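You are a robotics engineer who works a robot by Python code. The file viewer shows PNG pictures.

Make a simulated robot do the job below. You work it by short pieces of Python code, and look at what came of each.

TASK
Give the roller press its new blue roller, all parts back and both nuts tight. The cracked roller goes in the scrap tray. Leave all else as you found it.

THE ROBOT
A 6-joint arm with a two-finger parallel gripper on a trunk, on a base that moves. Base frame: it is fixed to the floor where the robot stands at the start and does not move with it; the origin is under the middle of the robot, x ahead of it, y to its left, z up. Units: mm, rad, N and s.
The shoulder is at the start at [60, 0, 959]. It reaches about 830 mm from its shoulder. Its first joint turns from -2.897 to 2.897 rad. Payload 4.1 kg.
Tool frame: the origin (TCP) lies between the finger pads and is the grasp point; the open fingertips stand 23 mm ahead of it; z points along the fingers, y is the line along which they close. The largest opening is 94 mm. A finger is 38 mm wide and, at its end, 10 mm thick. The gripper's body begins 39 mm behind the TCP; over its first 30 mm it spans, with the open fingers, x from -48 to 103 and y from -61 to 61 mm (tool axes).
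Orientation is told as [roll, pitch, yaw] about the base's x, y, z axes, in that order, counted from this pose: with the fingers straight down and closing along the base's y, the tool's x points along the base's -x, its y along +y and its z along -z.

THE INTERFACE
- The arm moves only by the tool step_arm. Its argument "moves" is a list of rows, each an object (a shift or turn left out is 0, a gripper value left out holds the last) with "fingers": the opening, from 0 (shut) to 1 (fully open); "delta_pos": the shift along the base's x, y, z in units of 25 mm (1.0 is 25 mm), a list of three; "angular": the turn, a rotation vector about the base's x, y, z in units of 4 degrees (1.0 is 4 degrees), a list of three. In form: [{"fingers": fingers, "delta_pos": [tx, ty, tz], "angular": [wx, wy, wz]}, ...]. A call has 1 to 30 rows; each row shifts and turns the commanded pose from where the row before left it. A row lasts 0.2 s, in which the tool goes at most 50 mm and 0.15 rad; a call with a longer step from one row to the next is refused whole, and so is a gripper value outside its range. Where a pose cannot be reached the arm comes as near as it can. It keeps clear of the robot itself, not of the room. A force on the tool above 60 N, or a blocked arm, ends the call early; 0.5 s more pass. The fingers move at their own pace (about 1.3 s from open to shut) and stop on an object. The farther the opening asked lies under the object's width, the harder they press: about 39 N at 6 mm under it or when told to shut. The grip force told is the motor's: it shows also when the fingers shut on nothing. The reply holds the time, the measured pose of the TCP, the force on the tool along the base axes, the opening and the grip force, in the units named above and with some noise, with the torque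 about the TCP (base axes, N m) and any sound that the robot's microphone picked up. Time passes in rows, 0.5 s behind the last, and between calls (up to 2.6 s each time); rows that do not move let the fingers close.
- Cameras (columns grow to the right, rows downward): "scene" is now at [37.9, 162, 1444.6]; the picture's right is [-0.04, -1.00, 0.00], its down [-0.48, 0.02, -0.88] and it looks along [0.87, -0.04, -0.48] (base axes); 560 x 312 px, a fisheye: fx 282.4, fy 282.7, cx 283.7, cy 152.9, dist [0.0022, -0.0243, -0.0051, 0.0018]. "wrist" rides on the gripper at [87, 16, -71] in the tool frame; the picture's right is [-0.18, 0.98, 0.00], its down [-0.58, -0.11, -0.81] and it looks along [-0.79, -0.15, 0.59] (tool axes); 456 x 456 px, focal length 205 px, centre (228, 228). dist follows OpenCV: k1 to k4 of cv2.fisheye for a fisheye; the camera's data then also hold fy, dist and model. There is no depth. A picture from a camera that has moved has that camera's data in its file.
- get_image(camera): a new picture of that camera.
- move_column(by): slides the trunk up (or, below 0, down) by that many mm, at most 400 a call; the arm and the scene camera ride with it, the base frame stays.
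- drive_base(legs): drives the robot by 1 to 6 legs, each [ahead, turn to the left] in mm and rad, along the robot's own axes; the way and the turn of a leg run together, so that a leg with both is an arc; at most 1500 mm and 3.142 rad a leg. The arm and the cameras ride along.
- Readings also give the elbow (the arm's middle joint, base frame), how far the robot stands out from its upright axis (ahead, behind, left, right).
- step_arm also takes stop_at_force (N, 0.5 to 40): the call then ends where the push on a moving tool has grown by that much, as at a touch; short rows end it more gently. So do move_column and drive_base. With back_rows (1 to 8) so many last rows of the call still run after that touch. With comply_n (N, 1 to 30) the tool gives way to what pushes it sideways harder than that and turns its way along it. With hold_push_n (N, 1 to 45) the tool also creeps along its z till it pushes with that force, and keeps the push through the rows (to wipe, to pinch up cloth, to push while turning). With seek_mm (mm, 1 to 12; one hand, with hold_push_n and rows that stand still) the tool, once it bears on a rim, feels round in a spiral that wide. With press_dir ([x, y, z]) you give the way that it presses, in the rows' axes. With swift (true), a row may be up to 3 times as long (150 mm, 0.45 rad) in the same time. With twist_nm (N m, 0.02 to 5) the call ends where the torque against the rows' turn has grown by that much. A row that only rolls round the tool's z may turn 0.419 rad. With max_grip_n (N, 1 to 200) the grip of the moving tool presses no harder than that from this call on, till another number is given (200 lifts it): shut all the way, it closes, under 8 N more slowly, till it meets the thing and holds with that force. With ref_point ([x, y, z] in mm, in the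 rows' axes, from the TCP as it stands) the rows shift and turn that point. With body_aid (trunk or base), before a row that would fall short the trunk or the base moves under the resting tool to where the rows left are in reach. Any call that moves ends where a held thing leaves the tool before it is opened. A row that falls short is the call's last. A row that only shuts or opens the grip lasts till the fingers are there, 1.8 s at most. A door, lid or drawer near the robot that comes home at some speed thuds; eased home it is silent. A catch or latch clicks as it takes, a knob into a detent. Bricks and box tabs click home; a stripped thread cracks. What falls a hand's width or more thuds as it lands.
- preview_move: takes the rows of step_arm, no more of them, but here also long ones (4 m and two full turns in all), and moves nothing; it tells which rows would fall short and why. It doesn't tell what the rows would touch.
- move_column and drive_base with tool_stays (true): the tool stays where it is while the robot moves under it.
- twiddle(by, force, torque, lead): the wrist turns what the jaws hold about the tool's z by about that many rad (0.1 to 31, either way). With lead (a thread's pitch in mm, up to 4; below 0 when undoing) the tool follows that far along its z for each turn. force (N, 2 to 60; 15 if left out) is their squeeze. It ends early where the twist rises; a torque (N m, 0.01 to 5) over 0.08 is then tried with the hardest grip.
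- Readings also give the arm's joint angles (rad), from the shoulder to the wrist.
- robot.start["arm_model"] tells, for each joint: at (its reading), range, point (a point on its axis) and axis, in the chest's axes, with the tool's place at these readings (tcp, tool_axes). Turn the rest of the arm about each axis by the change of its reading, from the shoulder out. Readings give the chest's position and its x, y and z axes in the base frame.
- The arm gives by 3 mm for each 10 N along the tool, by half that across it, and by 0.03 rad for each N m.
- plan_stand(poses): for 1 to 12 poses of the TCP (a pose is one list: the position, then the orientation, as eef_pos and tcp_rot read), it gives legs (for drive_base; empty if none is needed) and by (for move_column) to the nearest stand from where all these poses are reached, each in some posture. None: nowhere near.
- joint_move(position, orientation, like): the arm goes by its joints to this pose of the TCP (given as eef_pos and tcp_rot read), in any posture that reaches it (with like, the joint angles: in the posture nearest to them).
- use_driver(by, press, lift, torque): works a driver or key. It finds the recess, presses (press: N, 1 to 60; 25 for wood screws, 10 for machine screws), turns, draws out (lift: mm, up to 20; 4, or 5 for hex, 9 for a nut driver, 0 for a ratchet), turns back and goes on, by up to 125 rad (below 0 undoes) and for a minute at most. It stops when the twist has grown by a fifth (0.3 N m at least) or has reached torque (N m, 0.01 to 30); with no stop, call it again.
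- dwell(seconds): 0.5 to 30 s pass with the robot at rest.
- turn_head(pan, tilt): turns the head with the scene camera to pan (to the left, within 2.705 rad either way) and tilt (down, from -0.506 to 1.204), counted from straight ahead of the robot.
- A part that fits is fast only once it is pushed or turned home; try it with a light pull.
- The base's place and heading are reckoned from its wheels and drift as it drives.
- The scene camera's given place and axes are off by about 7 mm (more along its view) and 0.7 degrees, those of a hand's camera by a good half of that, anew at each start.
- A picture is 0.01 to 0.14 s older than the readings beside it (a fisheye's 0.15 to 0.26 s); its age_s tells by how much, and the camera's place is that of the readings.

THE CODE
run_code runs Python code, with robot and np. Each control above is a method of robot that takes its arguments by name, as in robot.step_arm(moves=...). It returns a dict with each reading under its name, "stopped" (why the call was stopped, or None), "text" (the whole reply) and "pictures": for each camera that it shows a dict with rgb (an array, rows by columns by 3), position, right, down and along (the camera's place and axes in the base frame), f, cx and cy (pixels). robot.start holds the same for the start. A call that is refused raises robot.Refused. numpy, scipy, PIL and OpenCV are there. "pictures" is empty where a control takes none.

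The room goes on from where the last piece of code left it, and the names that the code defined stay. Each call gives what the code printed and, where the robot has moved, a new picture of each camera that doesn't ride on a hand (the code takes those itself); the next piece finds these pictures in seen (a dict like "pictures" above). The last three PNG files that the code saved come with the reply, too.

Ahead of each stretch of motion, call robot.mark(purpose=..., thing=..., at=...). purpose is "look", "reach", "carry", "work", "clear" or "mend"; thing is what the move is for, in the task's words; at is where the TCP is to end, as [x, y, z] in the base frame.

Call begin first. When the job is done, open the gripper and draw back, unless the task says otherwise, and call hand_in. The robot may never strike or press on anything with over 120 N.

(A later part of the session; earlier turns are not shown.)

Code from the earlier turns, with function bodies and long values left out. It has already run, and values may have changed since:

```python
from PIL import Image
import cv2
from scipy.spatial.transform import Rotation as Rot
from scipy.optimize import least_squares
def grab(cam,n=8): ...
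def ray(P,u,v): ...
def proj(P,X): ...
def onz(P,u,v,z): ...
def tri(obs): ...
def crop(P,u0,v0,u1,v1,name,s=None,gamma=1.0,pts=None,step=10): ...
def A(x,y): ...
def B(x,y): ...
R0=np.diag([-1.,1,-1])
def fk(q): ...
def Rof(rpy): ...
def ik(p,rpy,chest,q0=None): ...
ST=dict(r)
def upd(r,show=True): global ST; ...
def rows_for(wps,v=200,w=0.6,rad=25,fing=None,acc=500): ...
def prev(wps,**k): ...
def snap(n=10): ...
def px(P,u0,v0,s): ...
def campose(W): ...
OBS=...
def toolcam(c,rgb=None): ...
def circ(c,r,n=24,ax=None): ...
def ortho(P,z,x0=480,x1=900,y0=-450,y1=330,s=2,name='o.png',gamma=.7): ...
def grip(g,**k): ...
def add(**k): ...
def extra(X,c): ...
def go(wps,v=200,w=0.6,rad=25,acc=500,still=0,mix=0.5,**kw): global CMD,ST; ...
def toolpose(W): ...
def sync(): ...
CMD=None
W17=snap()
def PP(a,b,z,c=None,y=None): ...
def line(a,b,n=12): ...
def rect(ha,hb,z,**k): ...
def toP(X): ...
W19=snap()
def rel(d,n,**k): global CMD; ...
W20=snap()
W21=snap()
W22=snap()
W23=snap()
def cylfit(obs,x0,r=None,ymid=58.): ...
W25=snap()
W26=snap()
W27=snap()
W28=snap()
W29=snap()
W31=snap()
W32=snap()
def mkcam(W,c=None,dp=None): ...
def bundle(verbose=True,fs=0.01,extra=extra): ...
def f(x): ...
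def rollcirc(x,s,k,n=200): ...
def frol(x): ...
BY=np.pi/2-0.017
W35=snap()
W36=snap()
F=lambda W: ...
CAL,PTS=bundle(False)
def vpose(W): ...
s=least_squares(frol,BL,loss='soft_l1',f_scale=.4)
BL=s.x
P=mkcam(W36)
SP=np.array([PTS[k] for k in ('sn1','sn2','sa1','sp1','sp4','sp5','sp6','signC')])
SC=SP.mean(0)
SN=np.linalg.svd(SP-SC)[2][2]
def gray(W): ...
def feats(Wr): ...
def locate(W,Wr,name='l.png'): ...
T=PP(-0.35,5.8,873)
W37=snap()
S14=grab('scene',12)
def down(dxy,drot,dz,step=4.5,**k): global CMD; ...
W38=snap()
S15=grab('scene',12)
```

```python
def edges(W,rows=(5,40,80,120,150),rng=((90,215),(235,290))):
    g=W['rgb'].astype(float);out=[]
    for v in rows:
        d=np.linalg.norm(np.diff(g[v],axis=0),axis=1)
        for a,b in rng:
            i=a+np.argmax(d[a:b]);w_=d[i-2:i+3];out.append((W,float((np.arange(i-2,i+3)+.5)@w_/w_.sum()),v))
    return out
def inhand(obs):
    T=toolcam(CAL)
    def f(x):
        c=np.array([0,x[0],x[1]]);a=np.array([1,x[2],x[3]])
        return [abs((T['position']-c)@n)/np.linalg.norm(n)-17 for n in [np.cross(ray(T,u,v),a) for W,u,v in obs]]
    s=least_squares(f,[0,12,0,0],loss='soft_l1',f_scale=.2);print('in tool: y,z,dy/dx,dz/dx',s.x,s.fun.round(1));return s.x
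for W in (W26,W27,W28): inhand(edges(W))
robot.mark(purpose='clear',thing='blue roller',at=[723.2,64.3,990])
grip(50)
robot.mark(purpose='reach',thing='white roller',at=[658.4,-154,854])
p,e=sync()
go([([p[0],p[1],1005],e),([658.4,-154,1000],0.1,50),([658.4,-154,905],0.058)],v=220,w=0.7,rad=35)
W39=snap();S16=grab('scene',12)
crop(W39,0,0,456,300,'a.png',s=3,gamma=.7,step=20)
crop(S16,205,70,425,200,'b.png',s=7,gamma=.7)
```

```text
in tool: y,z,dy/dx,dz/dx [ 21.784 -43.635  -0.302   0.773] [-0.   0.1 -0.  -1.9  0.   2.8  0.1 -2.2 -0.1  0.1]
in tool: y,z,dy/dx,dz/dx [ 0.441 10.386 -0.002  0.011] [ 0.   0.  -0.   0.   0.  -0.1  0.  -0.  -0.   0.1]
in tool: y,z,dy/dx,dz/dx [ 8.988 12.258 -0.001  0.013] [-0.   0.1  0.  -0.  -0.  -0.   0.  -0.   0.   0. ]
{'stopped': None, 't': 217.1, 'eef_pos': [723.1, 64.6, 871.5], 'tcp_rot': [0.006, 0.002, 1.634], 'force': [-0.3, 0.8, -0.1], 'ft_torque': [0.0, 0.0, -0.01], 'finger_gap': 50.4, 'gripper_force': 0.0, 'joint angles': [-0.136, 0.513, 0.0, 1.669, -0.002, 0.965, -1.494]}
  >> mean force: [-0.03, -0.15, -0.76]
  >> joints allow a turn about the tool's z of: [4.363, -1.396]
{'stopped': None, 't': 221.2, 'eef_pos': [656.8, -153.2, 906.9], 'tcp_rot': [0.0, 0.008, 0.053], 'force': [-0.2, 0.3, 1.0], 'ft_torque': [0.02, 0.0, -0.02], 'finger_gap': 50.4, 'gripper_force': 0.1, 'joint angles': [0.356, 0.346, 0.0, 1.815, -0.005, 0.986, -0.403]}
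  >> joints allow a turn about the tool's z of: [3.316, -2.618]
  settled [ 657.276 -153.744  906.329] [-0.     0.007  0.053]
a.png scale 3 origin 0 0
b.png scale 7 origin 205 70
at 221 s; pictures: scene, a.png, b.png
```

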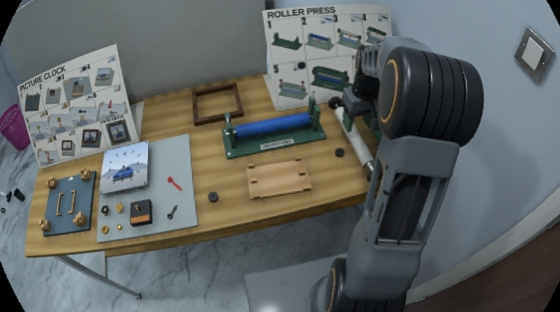

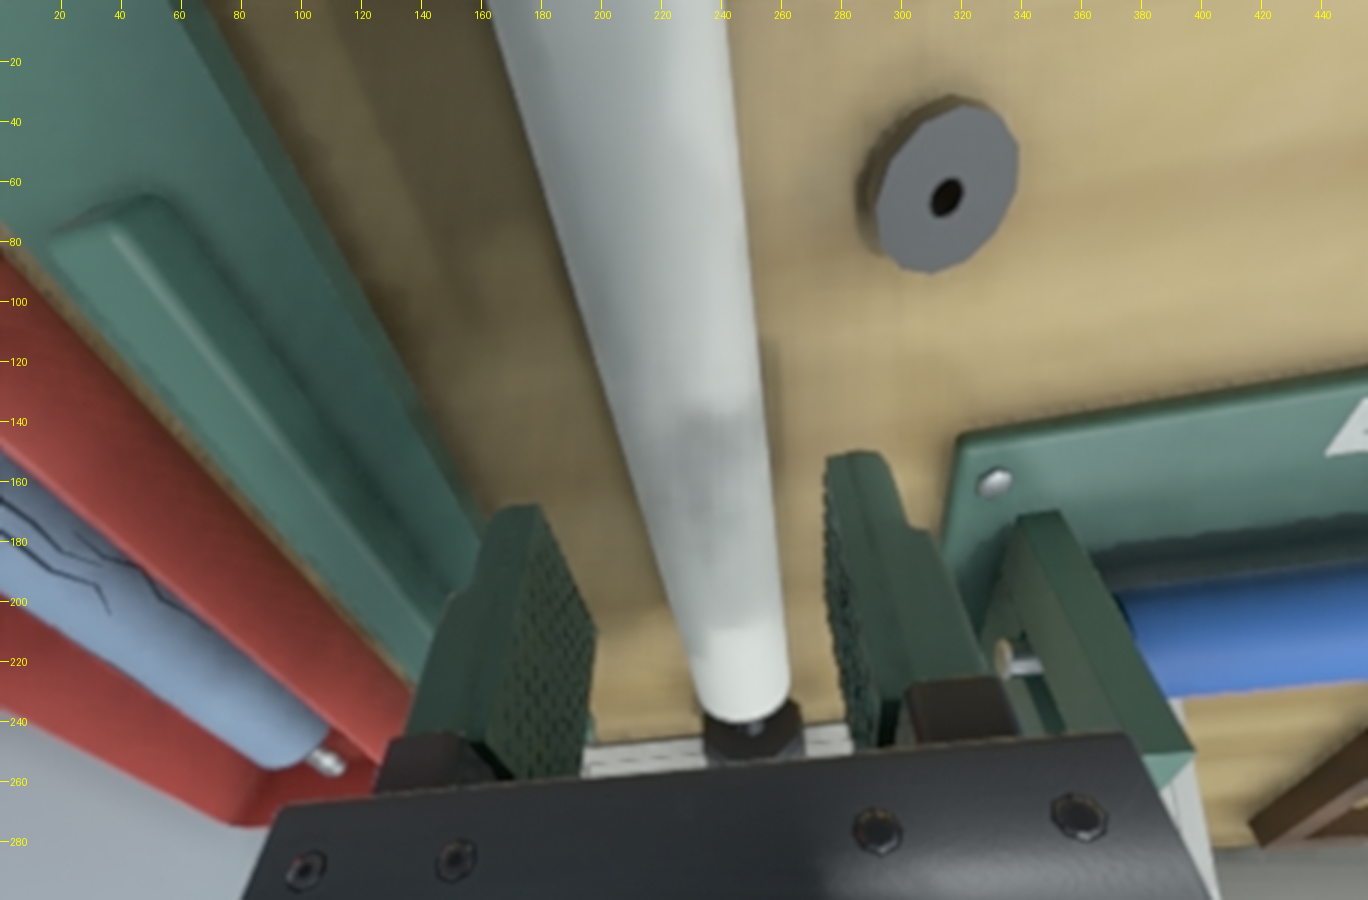

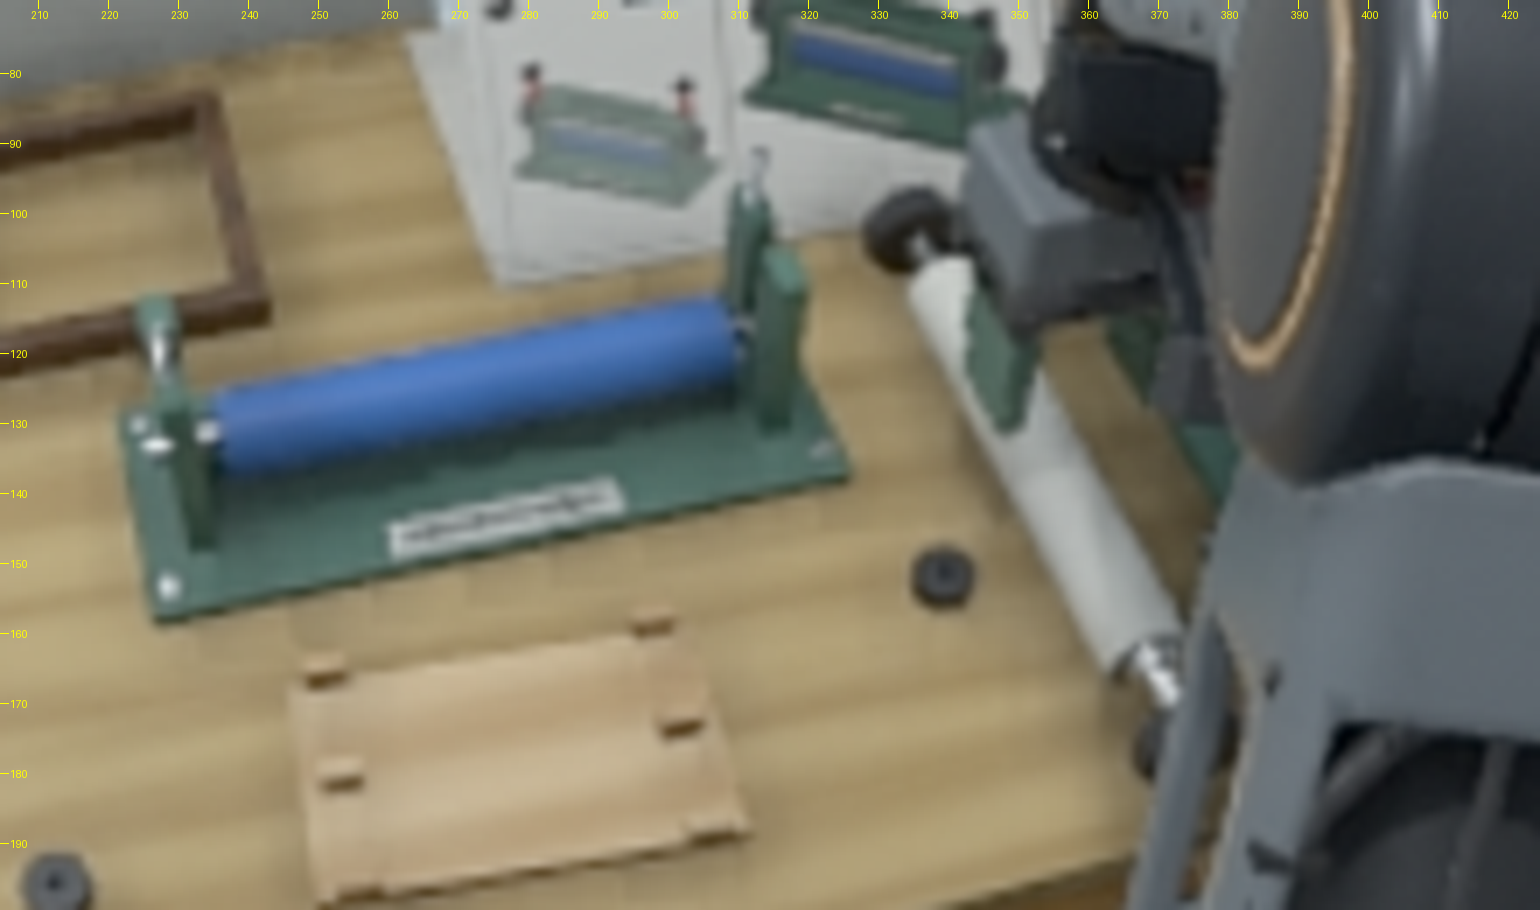

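```python
print(vpose(W27))
go([([658.4,-154.3,854],0.058)],v=90)
grip(0)
W40=snap();inhand(edges(W40))
crop(W40,0,0,456,300,'a.png',s=3,gamma=.7,step=20)
```

```text
(array([ 658.846, -163.438,  855.55 ]), array([ 0.006, -0.   ,  0.059]))
{'stopped': None, 't': 222.5, 'eef_pos': [659.2, -156.2, 853.4], 'tcp_rot': [-0.001, 0.006, 0.054], 'force': [-0.2, -0.2, 0.8], 'ft_torque': [0.01, -0.05, 0.01], 'finger_gap': 50.4, 'gripper_force': 0.0, 'joint angles': [0.358, 0.433, 0.0, 1.859, -0.005, 0.855, -0.407]}
  >> joints allow a turn about the tool's z of: [3.316, -2.618]
  settled [ 659.548 -155.955  853.921] [-0.001  0.006  0.054]
{'stopped': None, 't': 223.6, 'eef_pos': [659.7, -155.7, 853.0], 'tcp_rot': [-0.006, -0.001, 0.057], 'force': [-0.6, 0.3, 0.8], 'ft_torque': [-0.07, -0.06, 0.05], 'finger_gap': 33.5, 'gripper_force': 38.9, 'joint angles': [0.356, 0.431, 0.0, 1.864, -0.005, 0.845, -0.412]}
  >> mean force: [0.03, 0.39, 0.15]
  >> joints allow a turn about the tool's z of: [3.316, -2.618]
in tool: y,z,dy/dx,dz/dx [ 0.44  11.56  -0.001  0.01 ] [ 0.   0.1 -0.  -0.  -0.  -0.1  0.  -0.  -0.   0. ]
a.png scale 3 origin 0 0
at 224 s; pictures: scene, a.png
```

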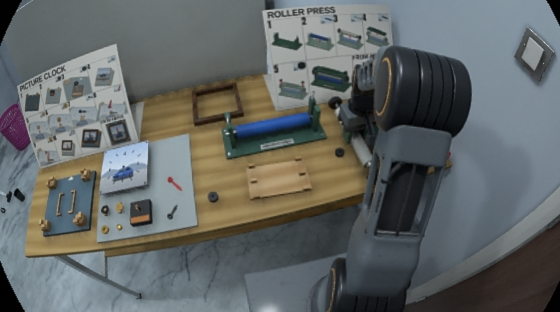

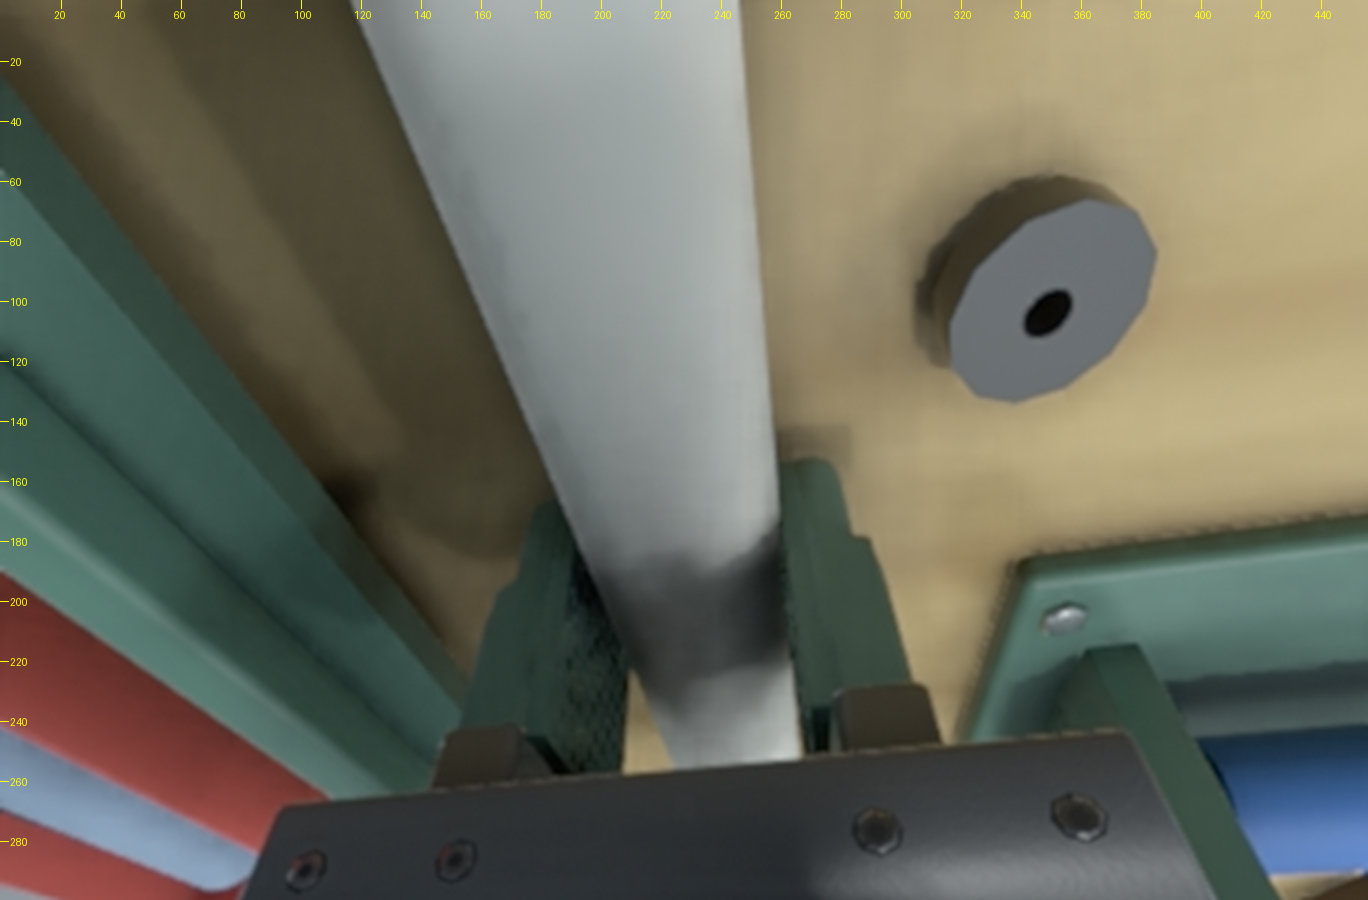

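```python
def locpts(W,d):
    X=np.array([PTS[k] for k in d]);b=np.array([F(W)(*q)[1:] for q in d.values()])
    f=lambda x:np.r_[((proj(mkcam(W,None,x),X)-b)/.3).ravel(),x/np.array([.7,.7,.7,.002,.002,.002])]
    s=least_squares(f,np.zeros(6),x_scale=[1,1,1,.002,.002,.002]);W['dp']=s.x;print(vpose(W),s.fun.round(1));return vpose(W)
a=locpts(W27,dict(nut1=(1106,301),screwR=(1102,610),upr=(1171,634)))
b=locpts(W40,dict(nut1=(1048,313),screwR=(1064,619),upr=(1139,644)))
ax=np.array([np.cos(.058),np.sin(.058),0])
sh=(b[0]+Rof(b[1])@[0,0,12]-a[0]-Rof(a[1])@[0,0,12])@ax;print('shift',sh)
T=PP(-0.35,0.55+sh,907)
robot.mark(purpose='carry',thing='white roller',at=T.tolist())
go([([659.3,-155.5,1000],0.057),([T[0],T[1],1008],1.628),([T[0],T[1],980],1.628)],v=200,w=0.7,rad=25)
W41=snap();locate(W41,W20);S17=grab('scene',12)
crop(S17,205,70,345,170,'b.png',s=9,gamma=.7)
```

```text
(array([ 658.782, -163.529,  855.652]), array([0.006, 0.   , 0.059])) [ 0.3 -0.1 -1.6  1.3  1.1 -1.3 -0.5 -0.3  0.1 -0.1  0.2  0.1]
(array([ 659.112, -154.79 ,  854.513]), array([-0.006, -0.001,  0.06 ])) [-0.3  0.   0.7  1.6 -0.1 -1.7 -0.1  0.6 -0.  -0.2  0.1  0.7]
shift 0.847076989122147
{'stopped': None, 't': 227.5, 'eef_pos': [723.1, 59.0, 978.7], 'tcp_rot': [0.007, 0.003, 1.623], 'force': [0.5, -0.6, -4.9], 'ft_torque': [0.02, 0.0, 0.0], 'finger_gap': 33.5, 'gripper_force': 39.0, 'joint angles': [-0.126, 0.387, 0.0, 1.524, -0.002, 1.237, -1.494]}
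  >> joints allow a turn about the tool's z of: [4.363, -1.396]
  settled [723.539  59.416 978.951] [0.007 0.003 1.624]
located 62 of 105 rms 0.2 dp [ 0.205  0.417 -0.034] pose [723.854  59.938 978.98 ] [   7.7    2.9 1622.3] press [  0.261   1.826 978.98 ]
l.png scale 3 origin 0 0
b.png scale 9 origin 205 70
at 227 s; pictures: scene, l.png, b.png
```

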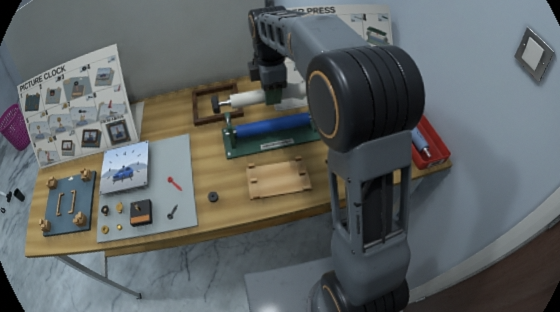

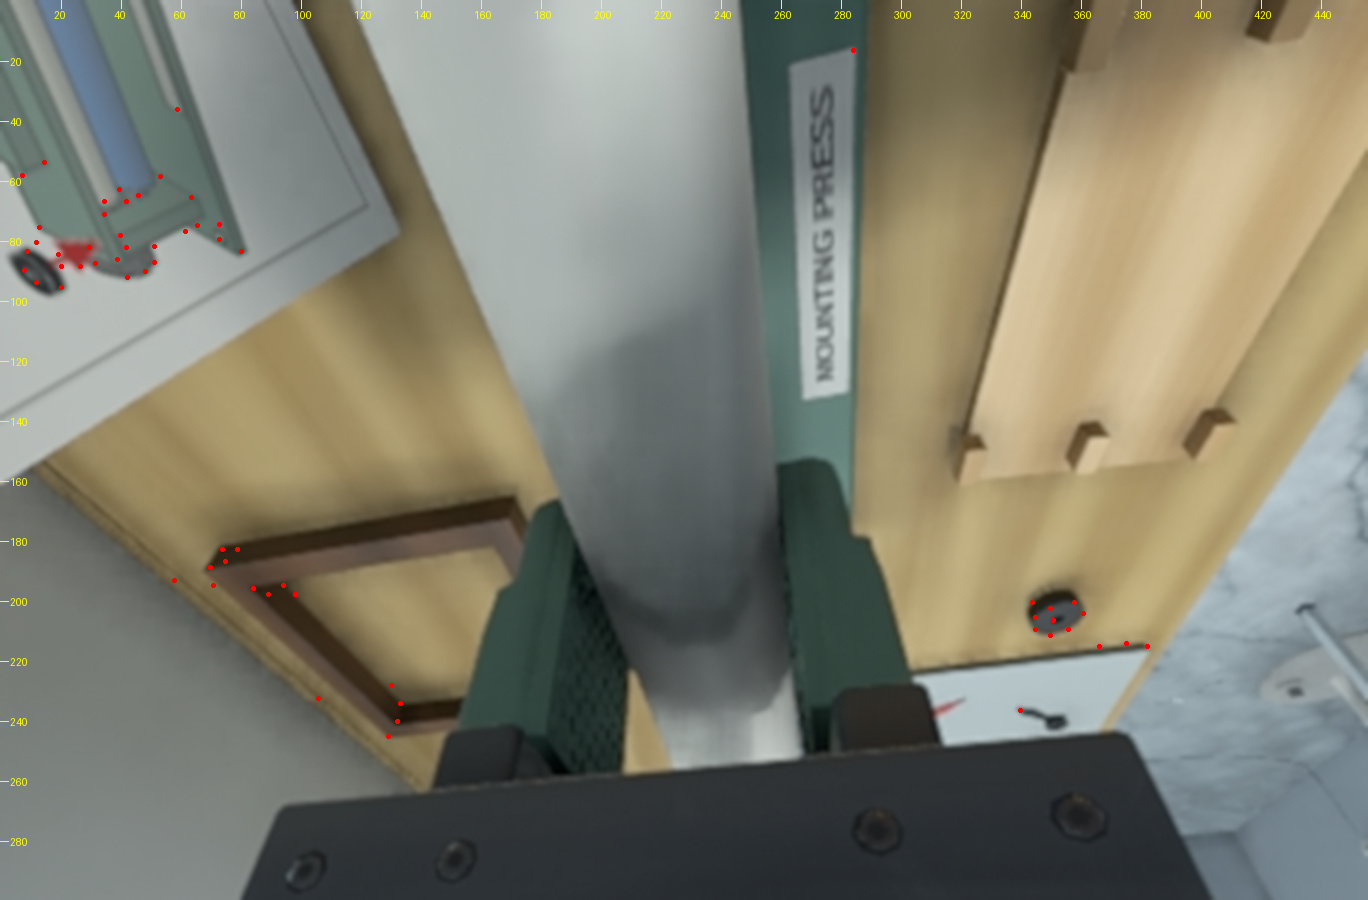

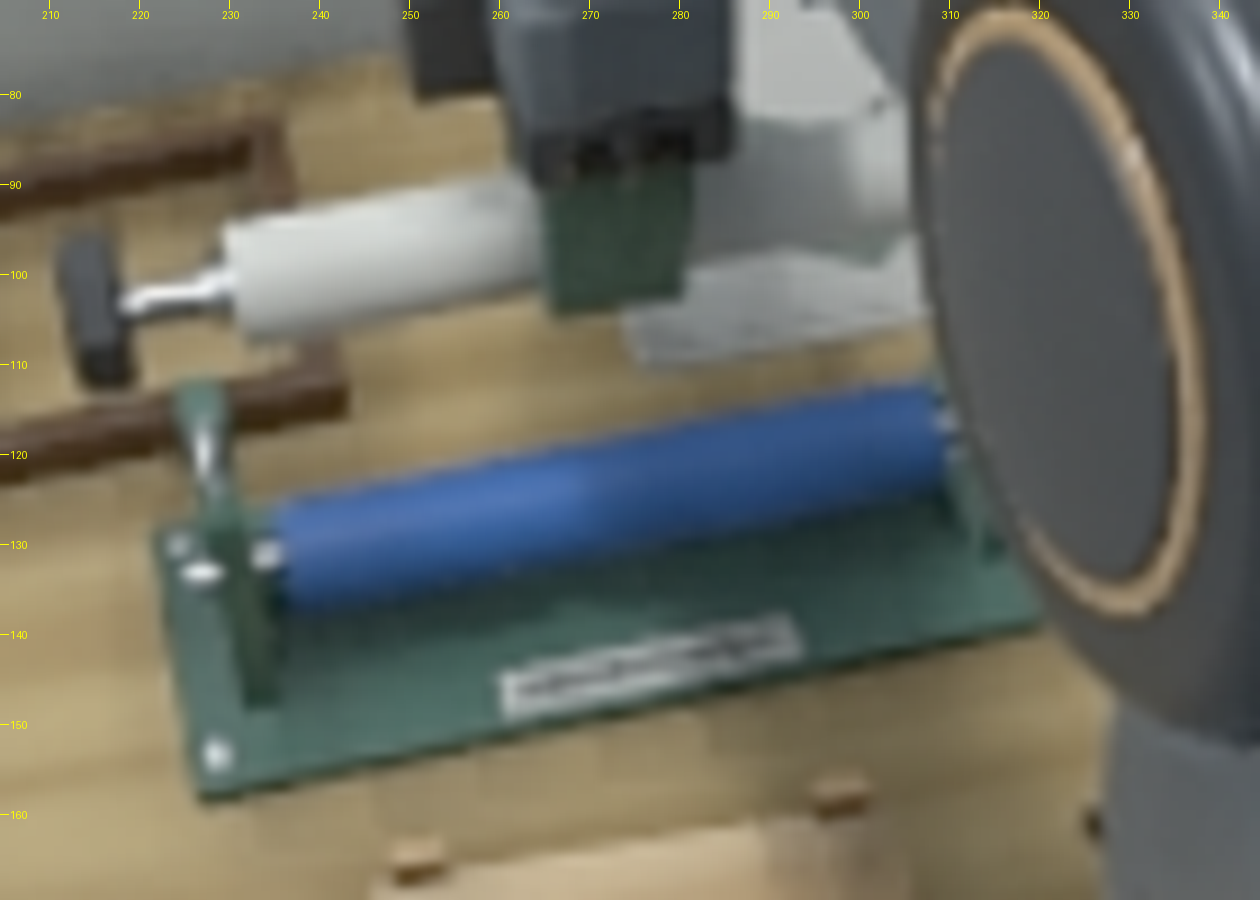

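```python
down([-0.5,-0.4],[-0.007,-0.002,0.001],-74,step=4.7,stop_at_force=6)
W42=snap();locate(W42,W25 if ST['eef_pos'][2]<920 else W26);S18=grab('scene',12)
crop(S18,205,70,345,170,'b.png',s=9,gamma=.7)
```

```text
{'stopped': "stopped in row 15: the force on the tool changed by as much as was asked; the commanded pose now lies on the row's line, as far along as the tool got", 't': 231.0, 'eef_pos': [723.5, 56.5, 917.4], 'tcp_rot': [-0.005, 0.005, 1.63], 'force': [-0.4, -0.2, -4.2], 'ft_torque': [-0.02, 0.01, -0.03], 'finger_gap': 33.5, 'gripper_force': 39.5, 'joint angles': [-0.122, 0.445, 0.0, 1.628, -0.005, 1.066, -1.503]}
  >> joints allow a turn about the tool's z of: [4.363, -1.396]
  >> stopped in row 15: the force on the tool changed by as much as was asked; the commanded pose now lies on the row's line, as far along as the tool got
located 32 of 71 rms 0.25 dp [-0.483  0.456 -0.269] pose [723.663  57.651 917.248] [  -3.2    4.3 1630.1] press [ -0.063  -0.446 917.248]
l.png scale 3 origin 0 0
b.png scale 9 origin 205 70
at 231 s; pictures: scene, l.png, b.png
```

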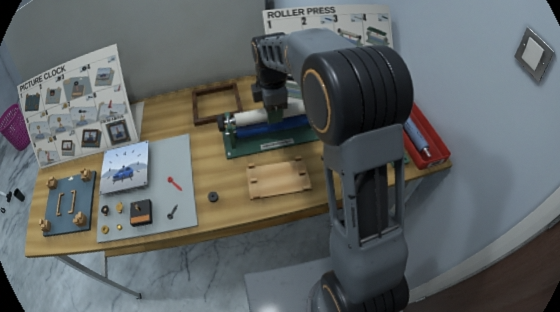

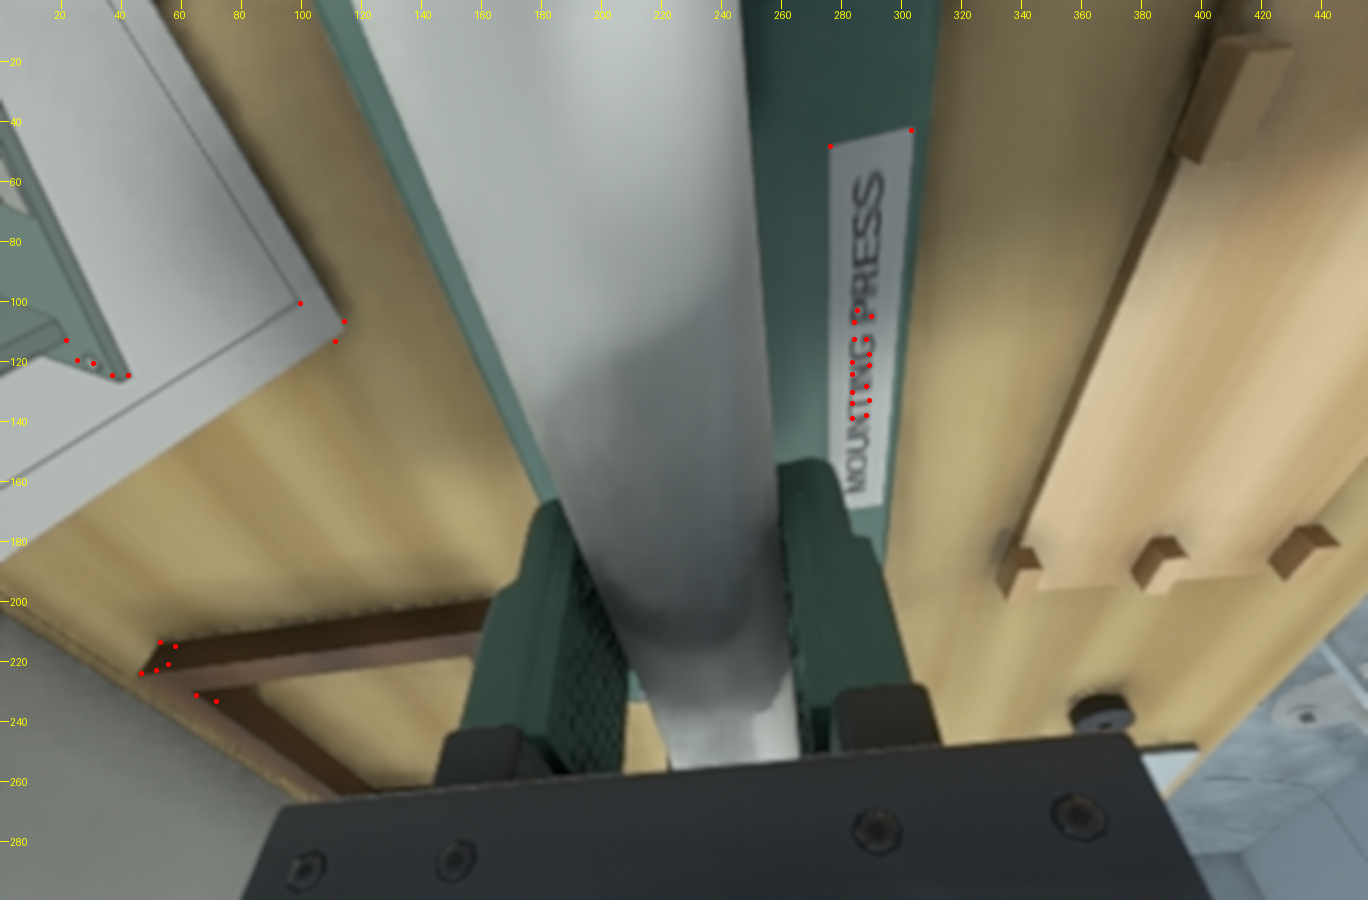

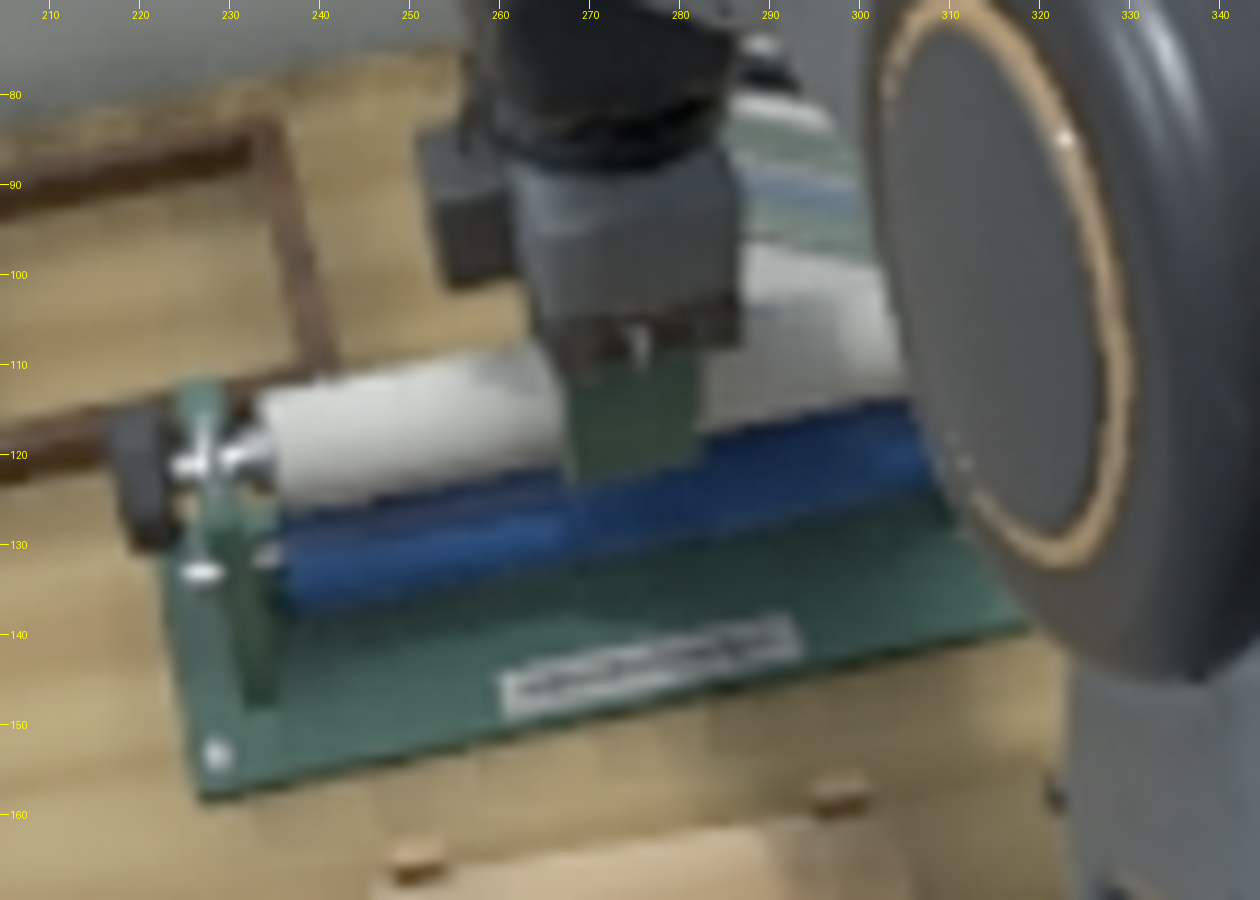

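```python
down([-0.1,1.2],[0,0,0],-12.5,step=2.6,stop_at_force=6)
W43=snap();locate(W43,W25);S18=grab('scene',12)
crop(S18,205,70,345,170,'b.png',s=9,gamma=.7)
```

```text
{'stopped': None, 't': 232.4, 'eef_pos': [722.6, 59.6, 906.0], 'tcp_rot': [-0.005, 0.003, 1.63], 'force': [0.0, -1.2, -1.1], 'ft_torque': [0.31, 0.03, 0.05], 'finger_gap': 33.5, 'gripper_force': 38.7, 'joint angles': [-0.127, 0.459, 0.0, 1.641, -0.003, 1.04, -1.499]}
  >> joints allow a turn about the tool's z of: [4.363, -1.396]
located 51 of 71 rms 0.16 dp [ 0.588  0.226 -0.295] pose [723.253  59.837 907.179] [  -0.8    4.1 1630.5] press [ -0.345   1.76  907.179]
l.png scale 3 origin 0 0
b.png scale 9 origin 205 70
at 232 s; pictures: scene, l.png, b.png
```

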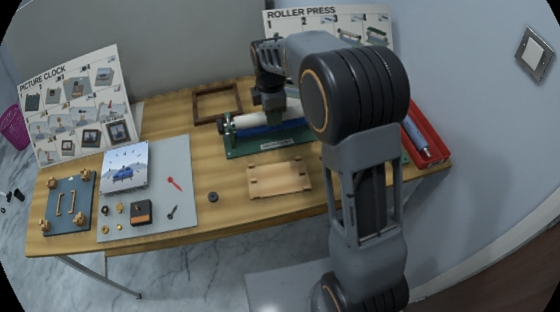

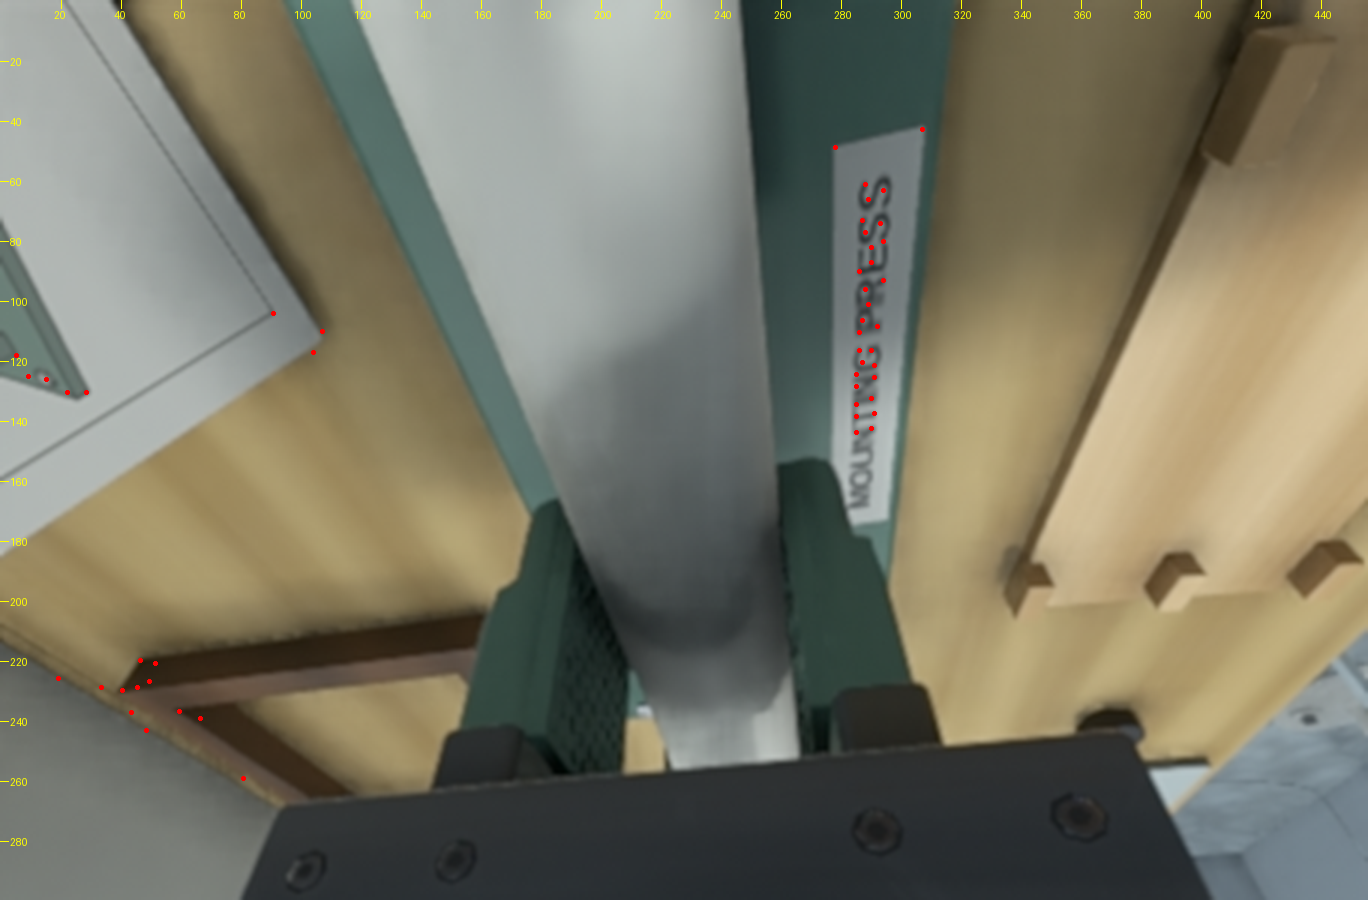

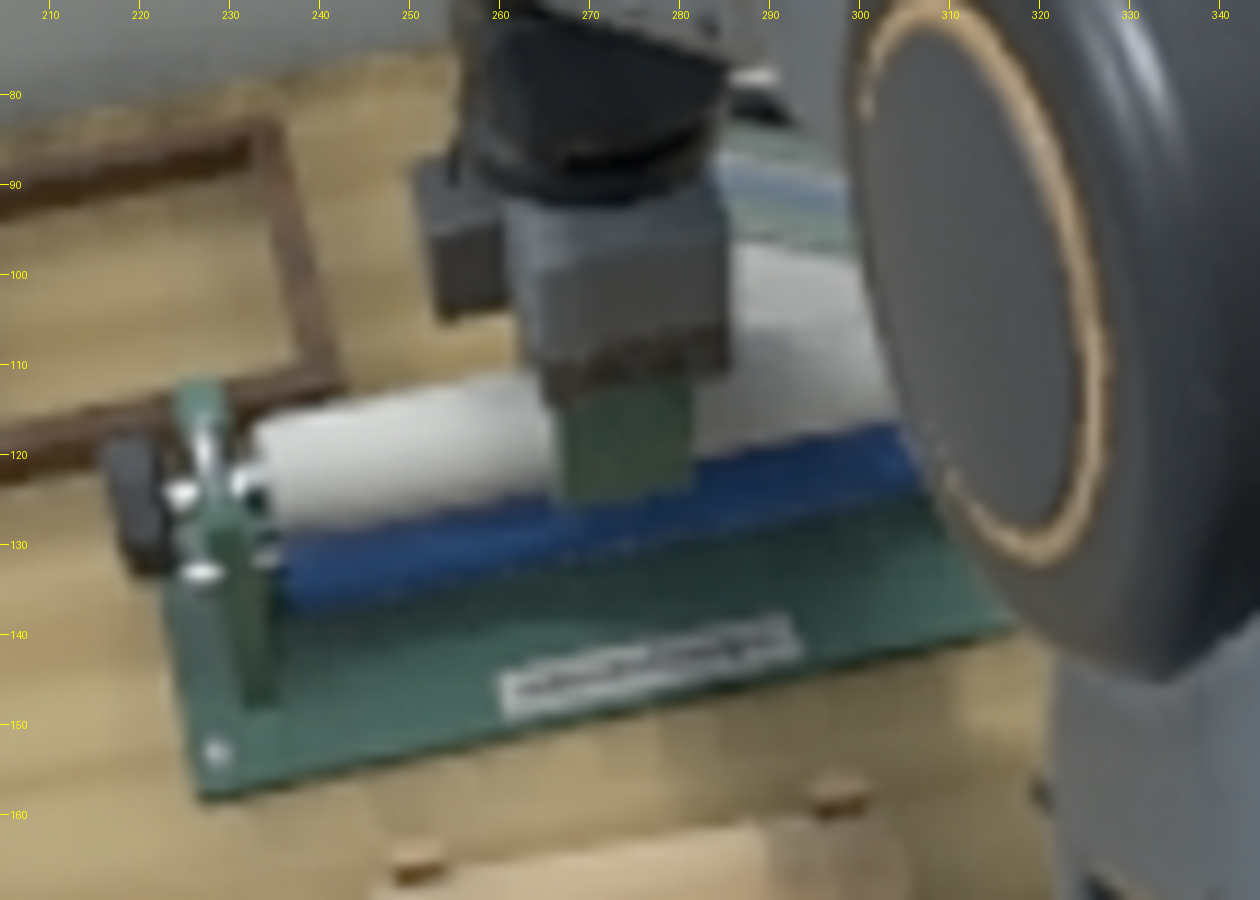

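```python
robot.mark(purpose='clear',thing='white roller',at=[723.2,59.7,1000])
grip(46)
W44=snap()
pp=(toolpose(W21)[0]+toolpose(W22)[0])/2;print(pp,toolpose(W21),toolpose(W22))
robot.mark(purpose='reach',thing='top plate',at=pp.tolist())
p,e=sync()
go([([p[0],p[1],1005],e),([pp[0],pp[1],1000],0.1,30),([pp[0],pp[1],900],0.05)],v=220,w=0.7,rad=35)
W45=snap();S19=grab('scene',12)
crop(W45,0,0,456,300,'a.png',s=3,gamma=.7,step=20)
crop(S19,205,70,425,200,'b.png',s=7,gamma=.7)
```

```text
{'stopped': None, 't': 233.1, 'eef_pos': [722.4, 60.1, 905.3], 'tcp_rot': [0.004, 0.008, 1.63], 'force': [0.5, 0.6, 0.5], 'ft_torque': [0.04, 0.01, -0.01], 'finger_gap': 46.3, 'gripper_force': 0.0, 'joint angles': [-0.129, 0.459, 0.0, 1.644, -0.01, 1.04, -1.494]}
  >> mean force: [0.26, -0.79, 0.3]
  >> joints allow a turn about the tool's z of: [4.363, -1.396]
[ 668.071 -245.826  867.036] (array([ 667.715, -245.341,  867.658]), array([0.002, 0.001, 0.051])) (array([ 668.428, -246.312,  866.414]), array([0.003, 0.002, 0.05 ]))
{'stopped': None, 't': 237.0, 'eef_pos': [666.8, -245.5, 899.4], 'tcp_rot': [0.003, 0.003, 0.05], 'force': [-0.2, -0.4, -0.3], 'ft_torque': [0.01, -0.04, 0.0], 'finger_gap': 30.4, 'gripper_force': 0.1, 'joint angles': [0.529, 0.489, 0.0, 1.62, 0.0, 1.035, -0.578]}
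  >> joints allow a turn about the tool's z of: [3.491, -2.443]
  settled [ 666.615 -245.078  899.126] [0.003 0.003 0.05 ]
a.png scale 3 origin 0 0
b.png scale 7 origin 205 70
at 237 s; pictures: scene, a.png, b.png
```

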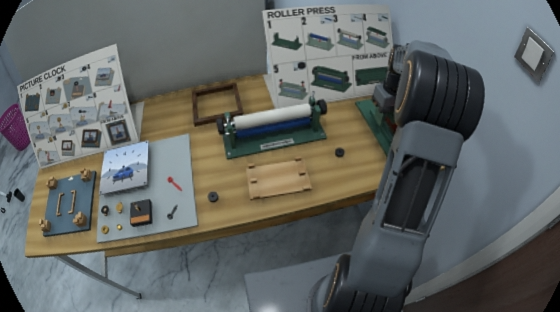

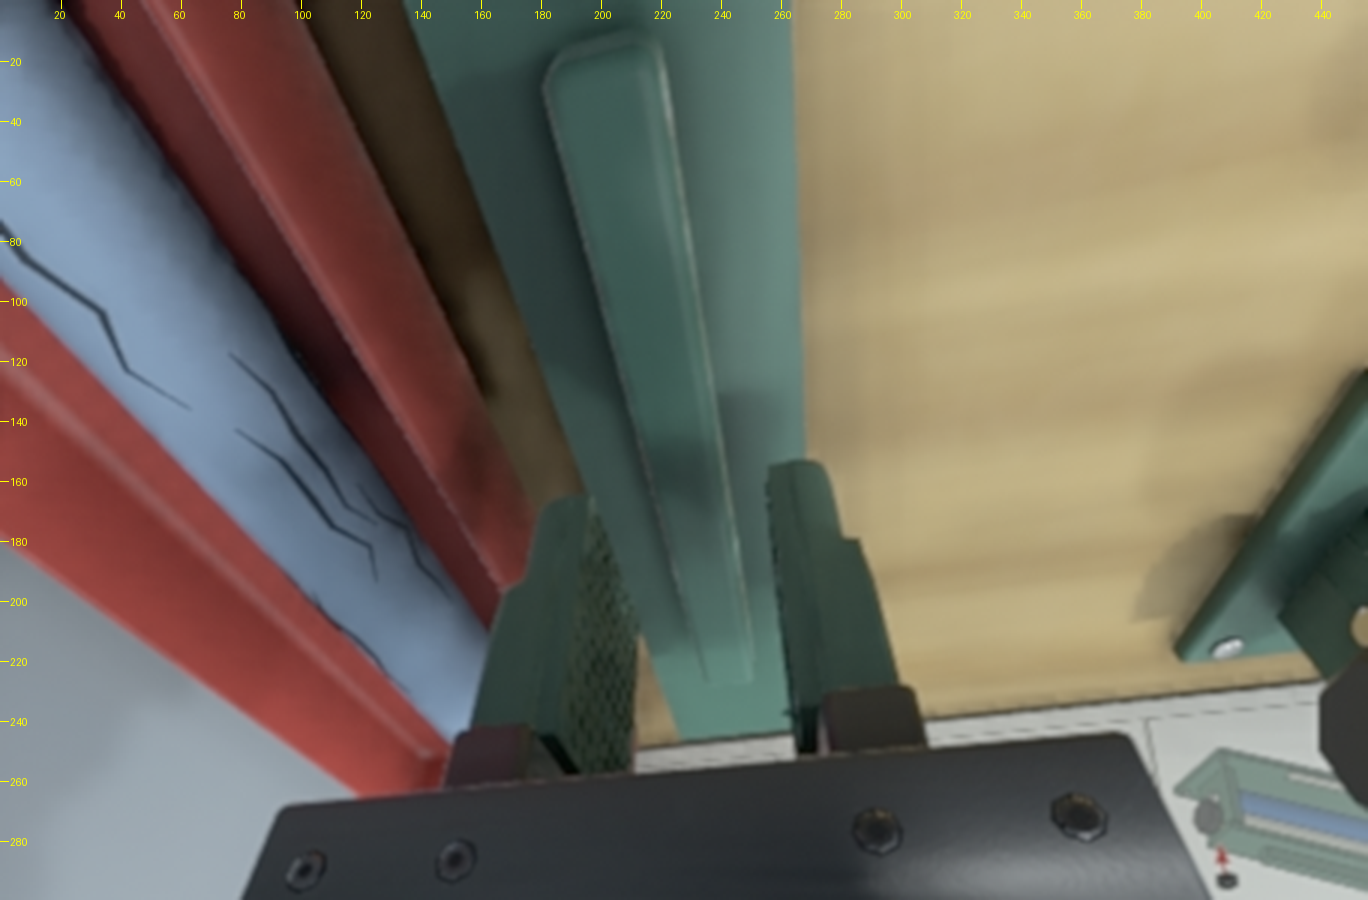

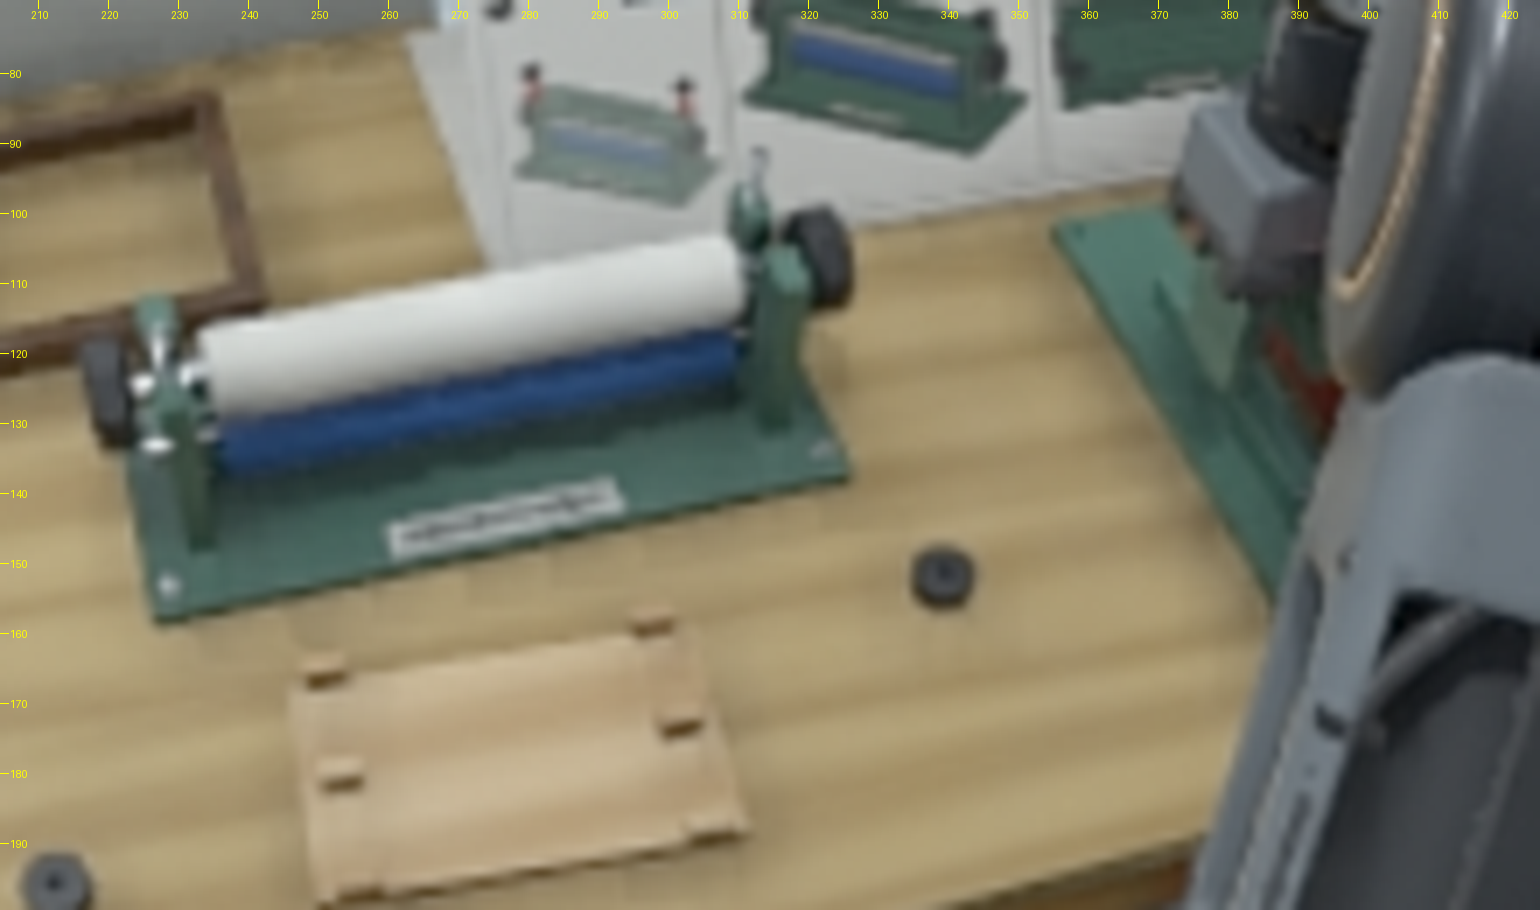

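```python
go([([pp[0]-0.3,pp[1],867.3],0.05)],v=60)
grip(0)
W46=snap()
def side(Ws,box,s,name,gamma=.7):
    ims=[]
    for W in Ws: crop(W,*box,name,s=s,gamma=gamma);ims.append(np.array(Image.open(name)))
    Image.fromarray(np.hstack(ims)).save(name)
side([W21,W46],(95,0,295,200),4,'a.png')
side([W19,W21,W46],(160,5,230,75),8,'b.png')
```

```text
{'stopped': None, 't': 238.3, 'eef_pos': [667.2, -246.8, 866.3], 'tcp_rot': [-0.008, -0.003, 0.051], 'force': [-0.1, -0.8, 0.0], 'ft_torque': [0.0, -0.03, 0.04], 'finger_gap': 30.4, 'gripper_force': 0.0, 'joint angles': [0.529, 0.534, 0.0, 1.653, -0.007, 0.946, -0.574]}
  >> joints allow a turn about the tool's z of: [3.491, -2.443]
  settled [ 667.328 -246.911  866.382] [-0.008 -0.003  0.051]
{'stopped': None, 't': 239.0, 'eef_pos': [667.1, -246.7, 866.2], 'tcp_rot': [-0.007, -0.003, 0.051], 'force': [-0.3, -0.5, 0.4], 'ft_torque': [0.02, 0.03, -0.05], 'finger_gap': 15.8, 'gripper_force': 39.2, 'joint angles': [0.529, 0.536, 0.0, 1.653, -0.005, 0.948, -0.574]}
  >> mean force: [-0.16, 0.08, -0.07]
  >> joints allow a turn about the tool's z of: [3.491, -2.443]
a.png scale 4 origin 95 0
a.png scale 4 origin 95 0
b.png scale 8 origin 160 5
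b.png scale 8 origin 160 5
b.png scale 8 origin 160 5
at 239 s; pictures: scene, a.png, b.png
```

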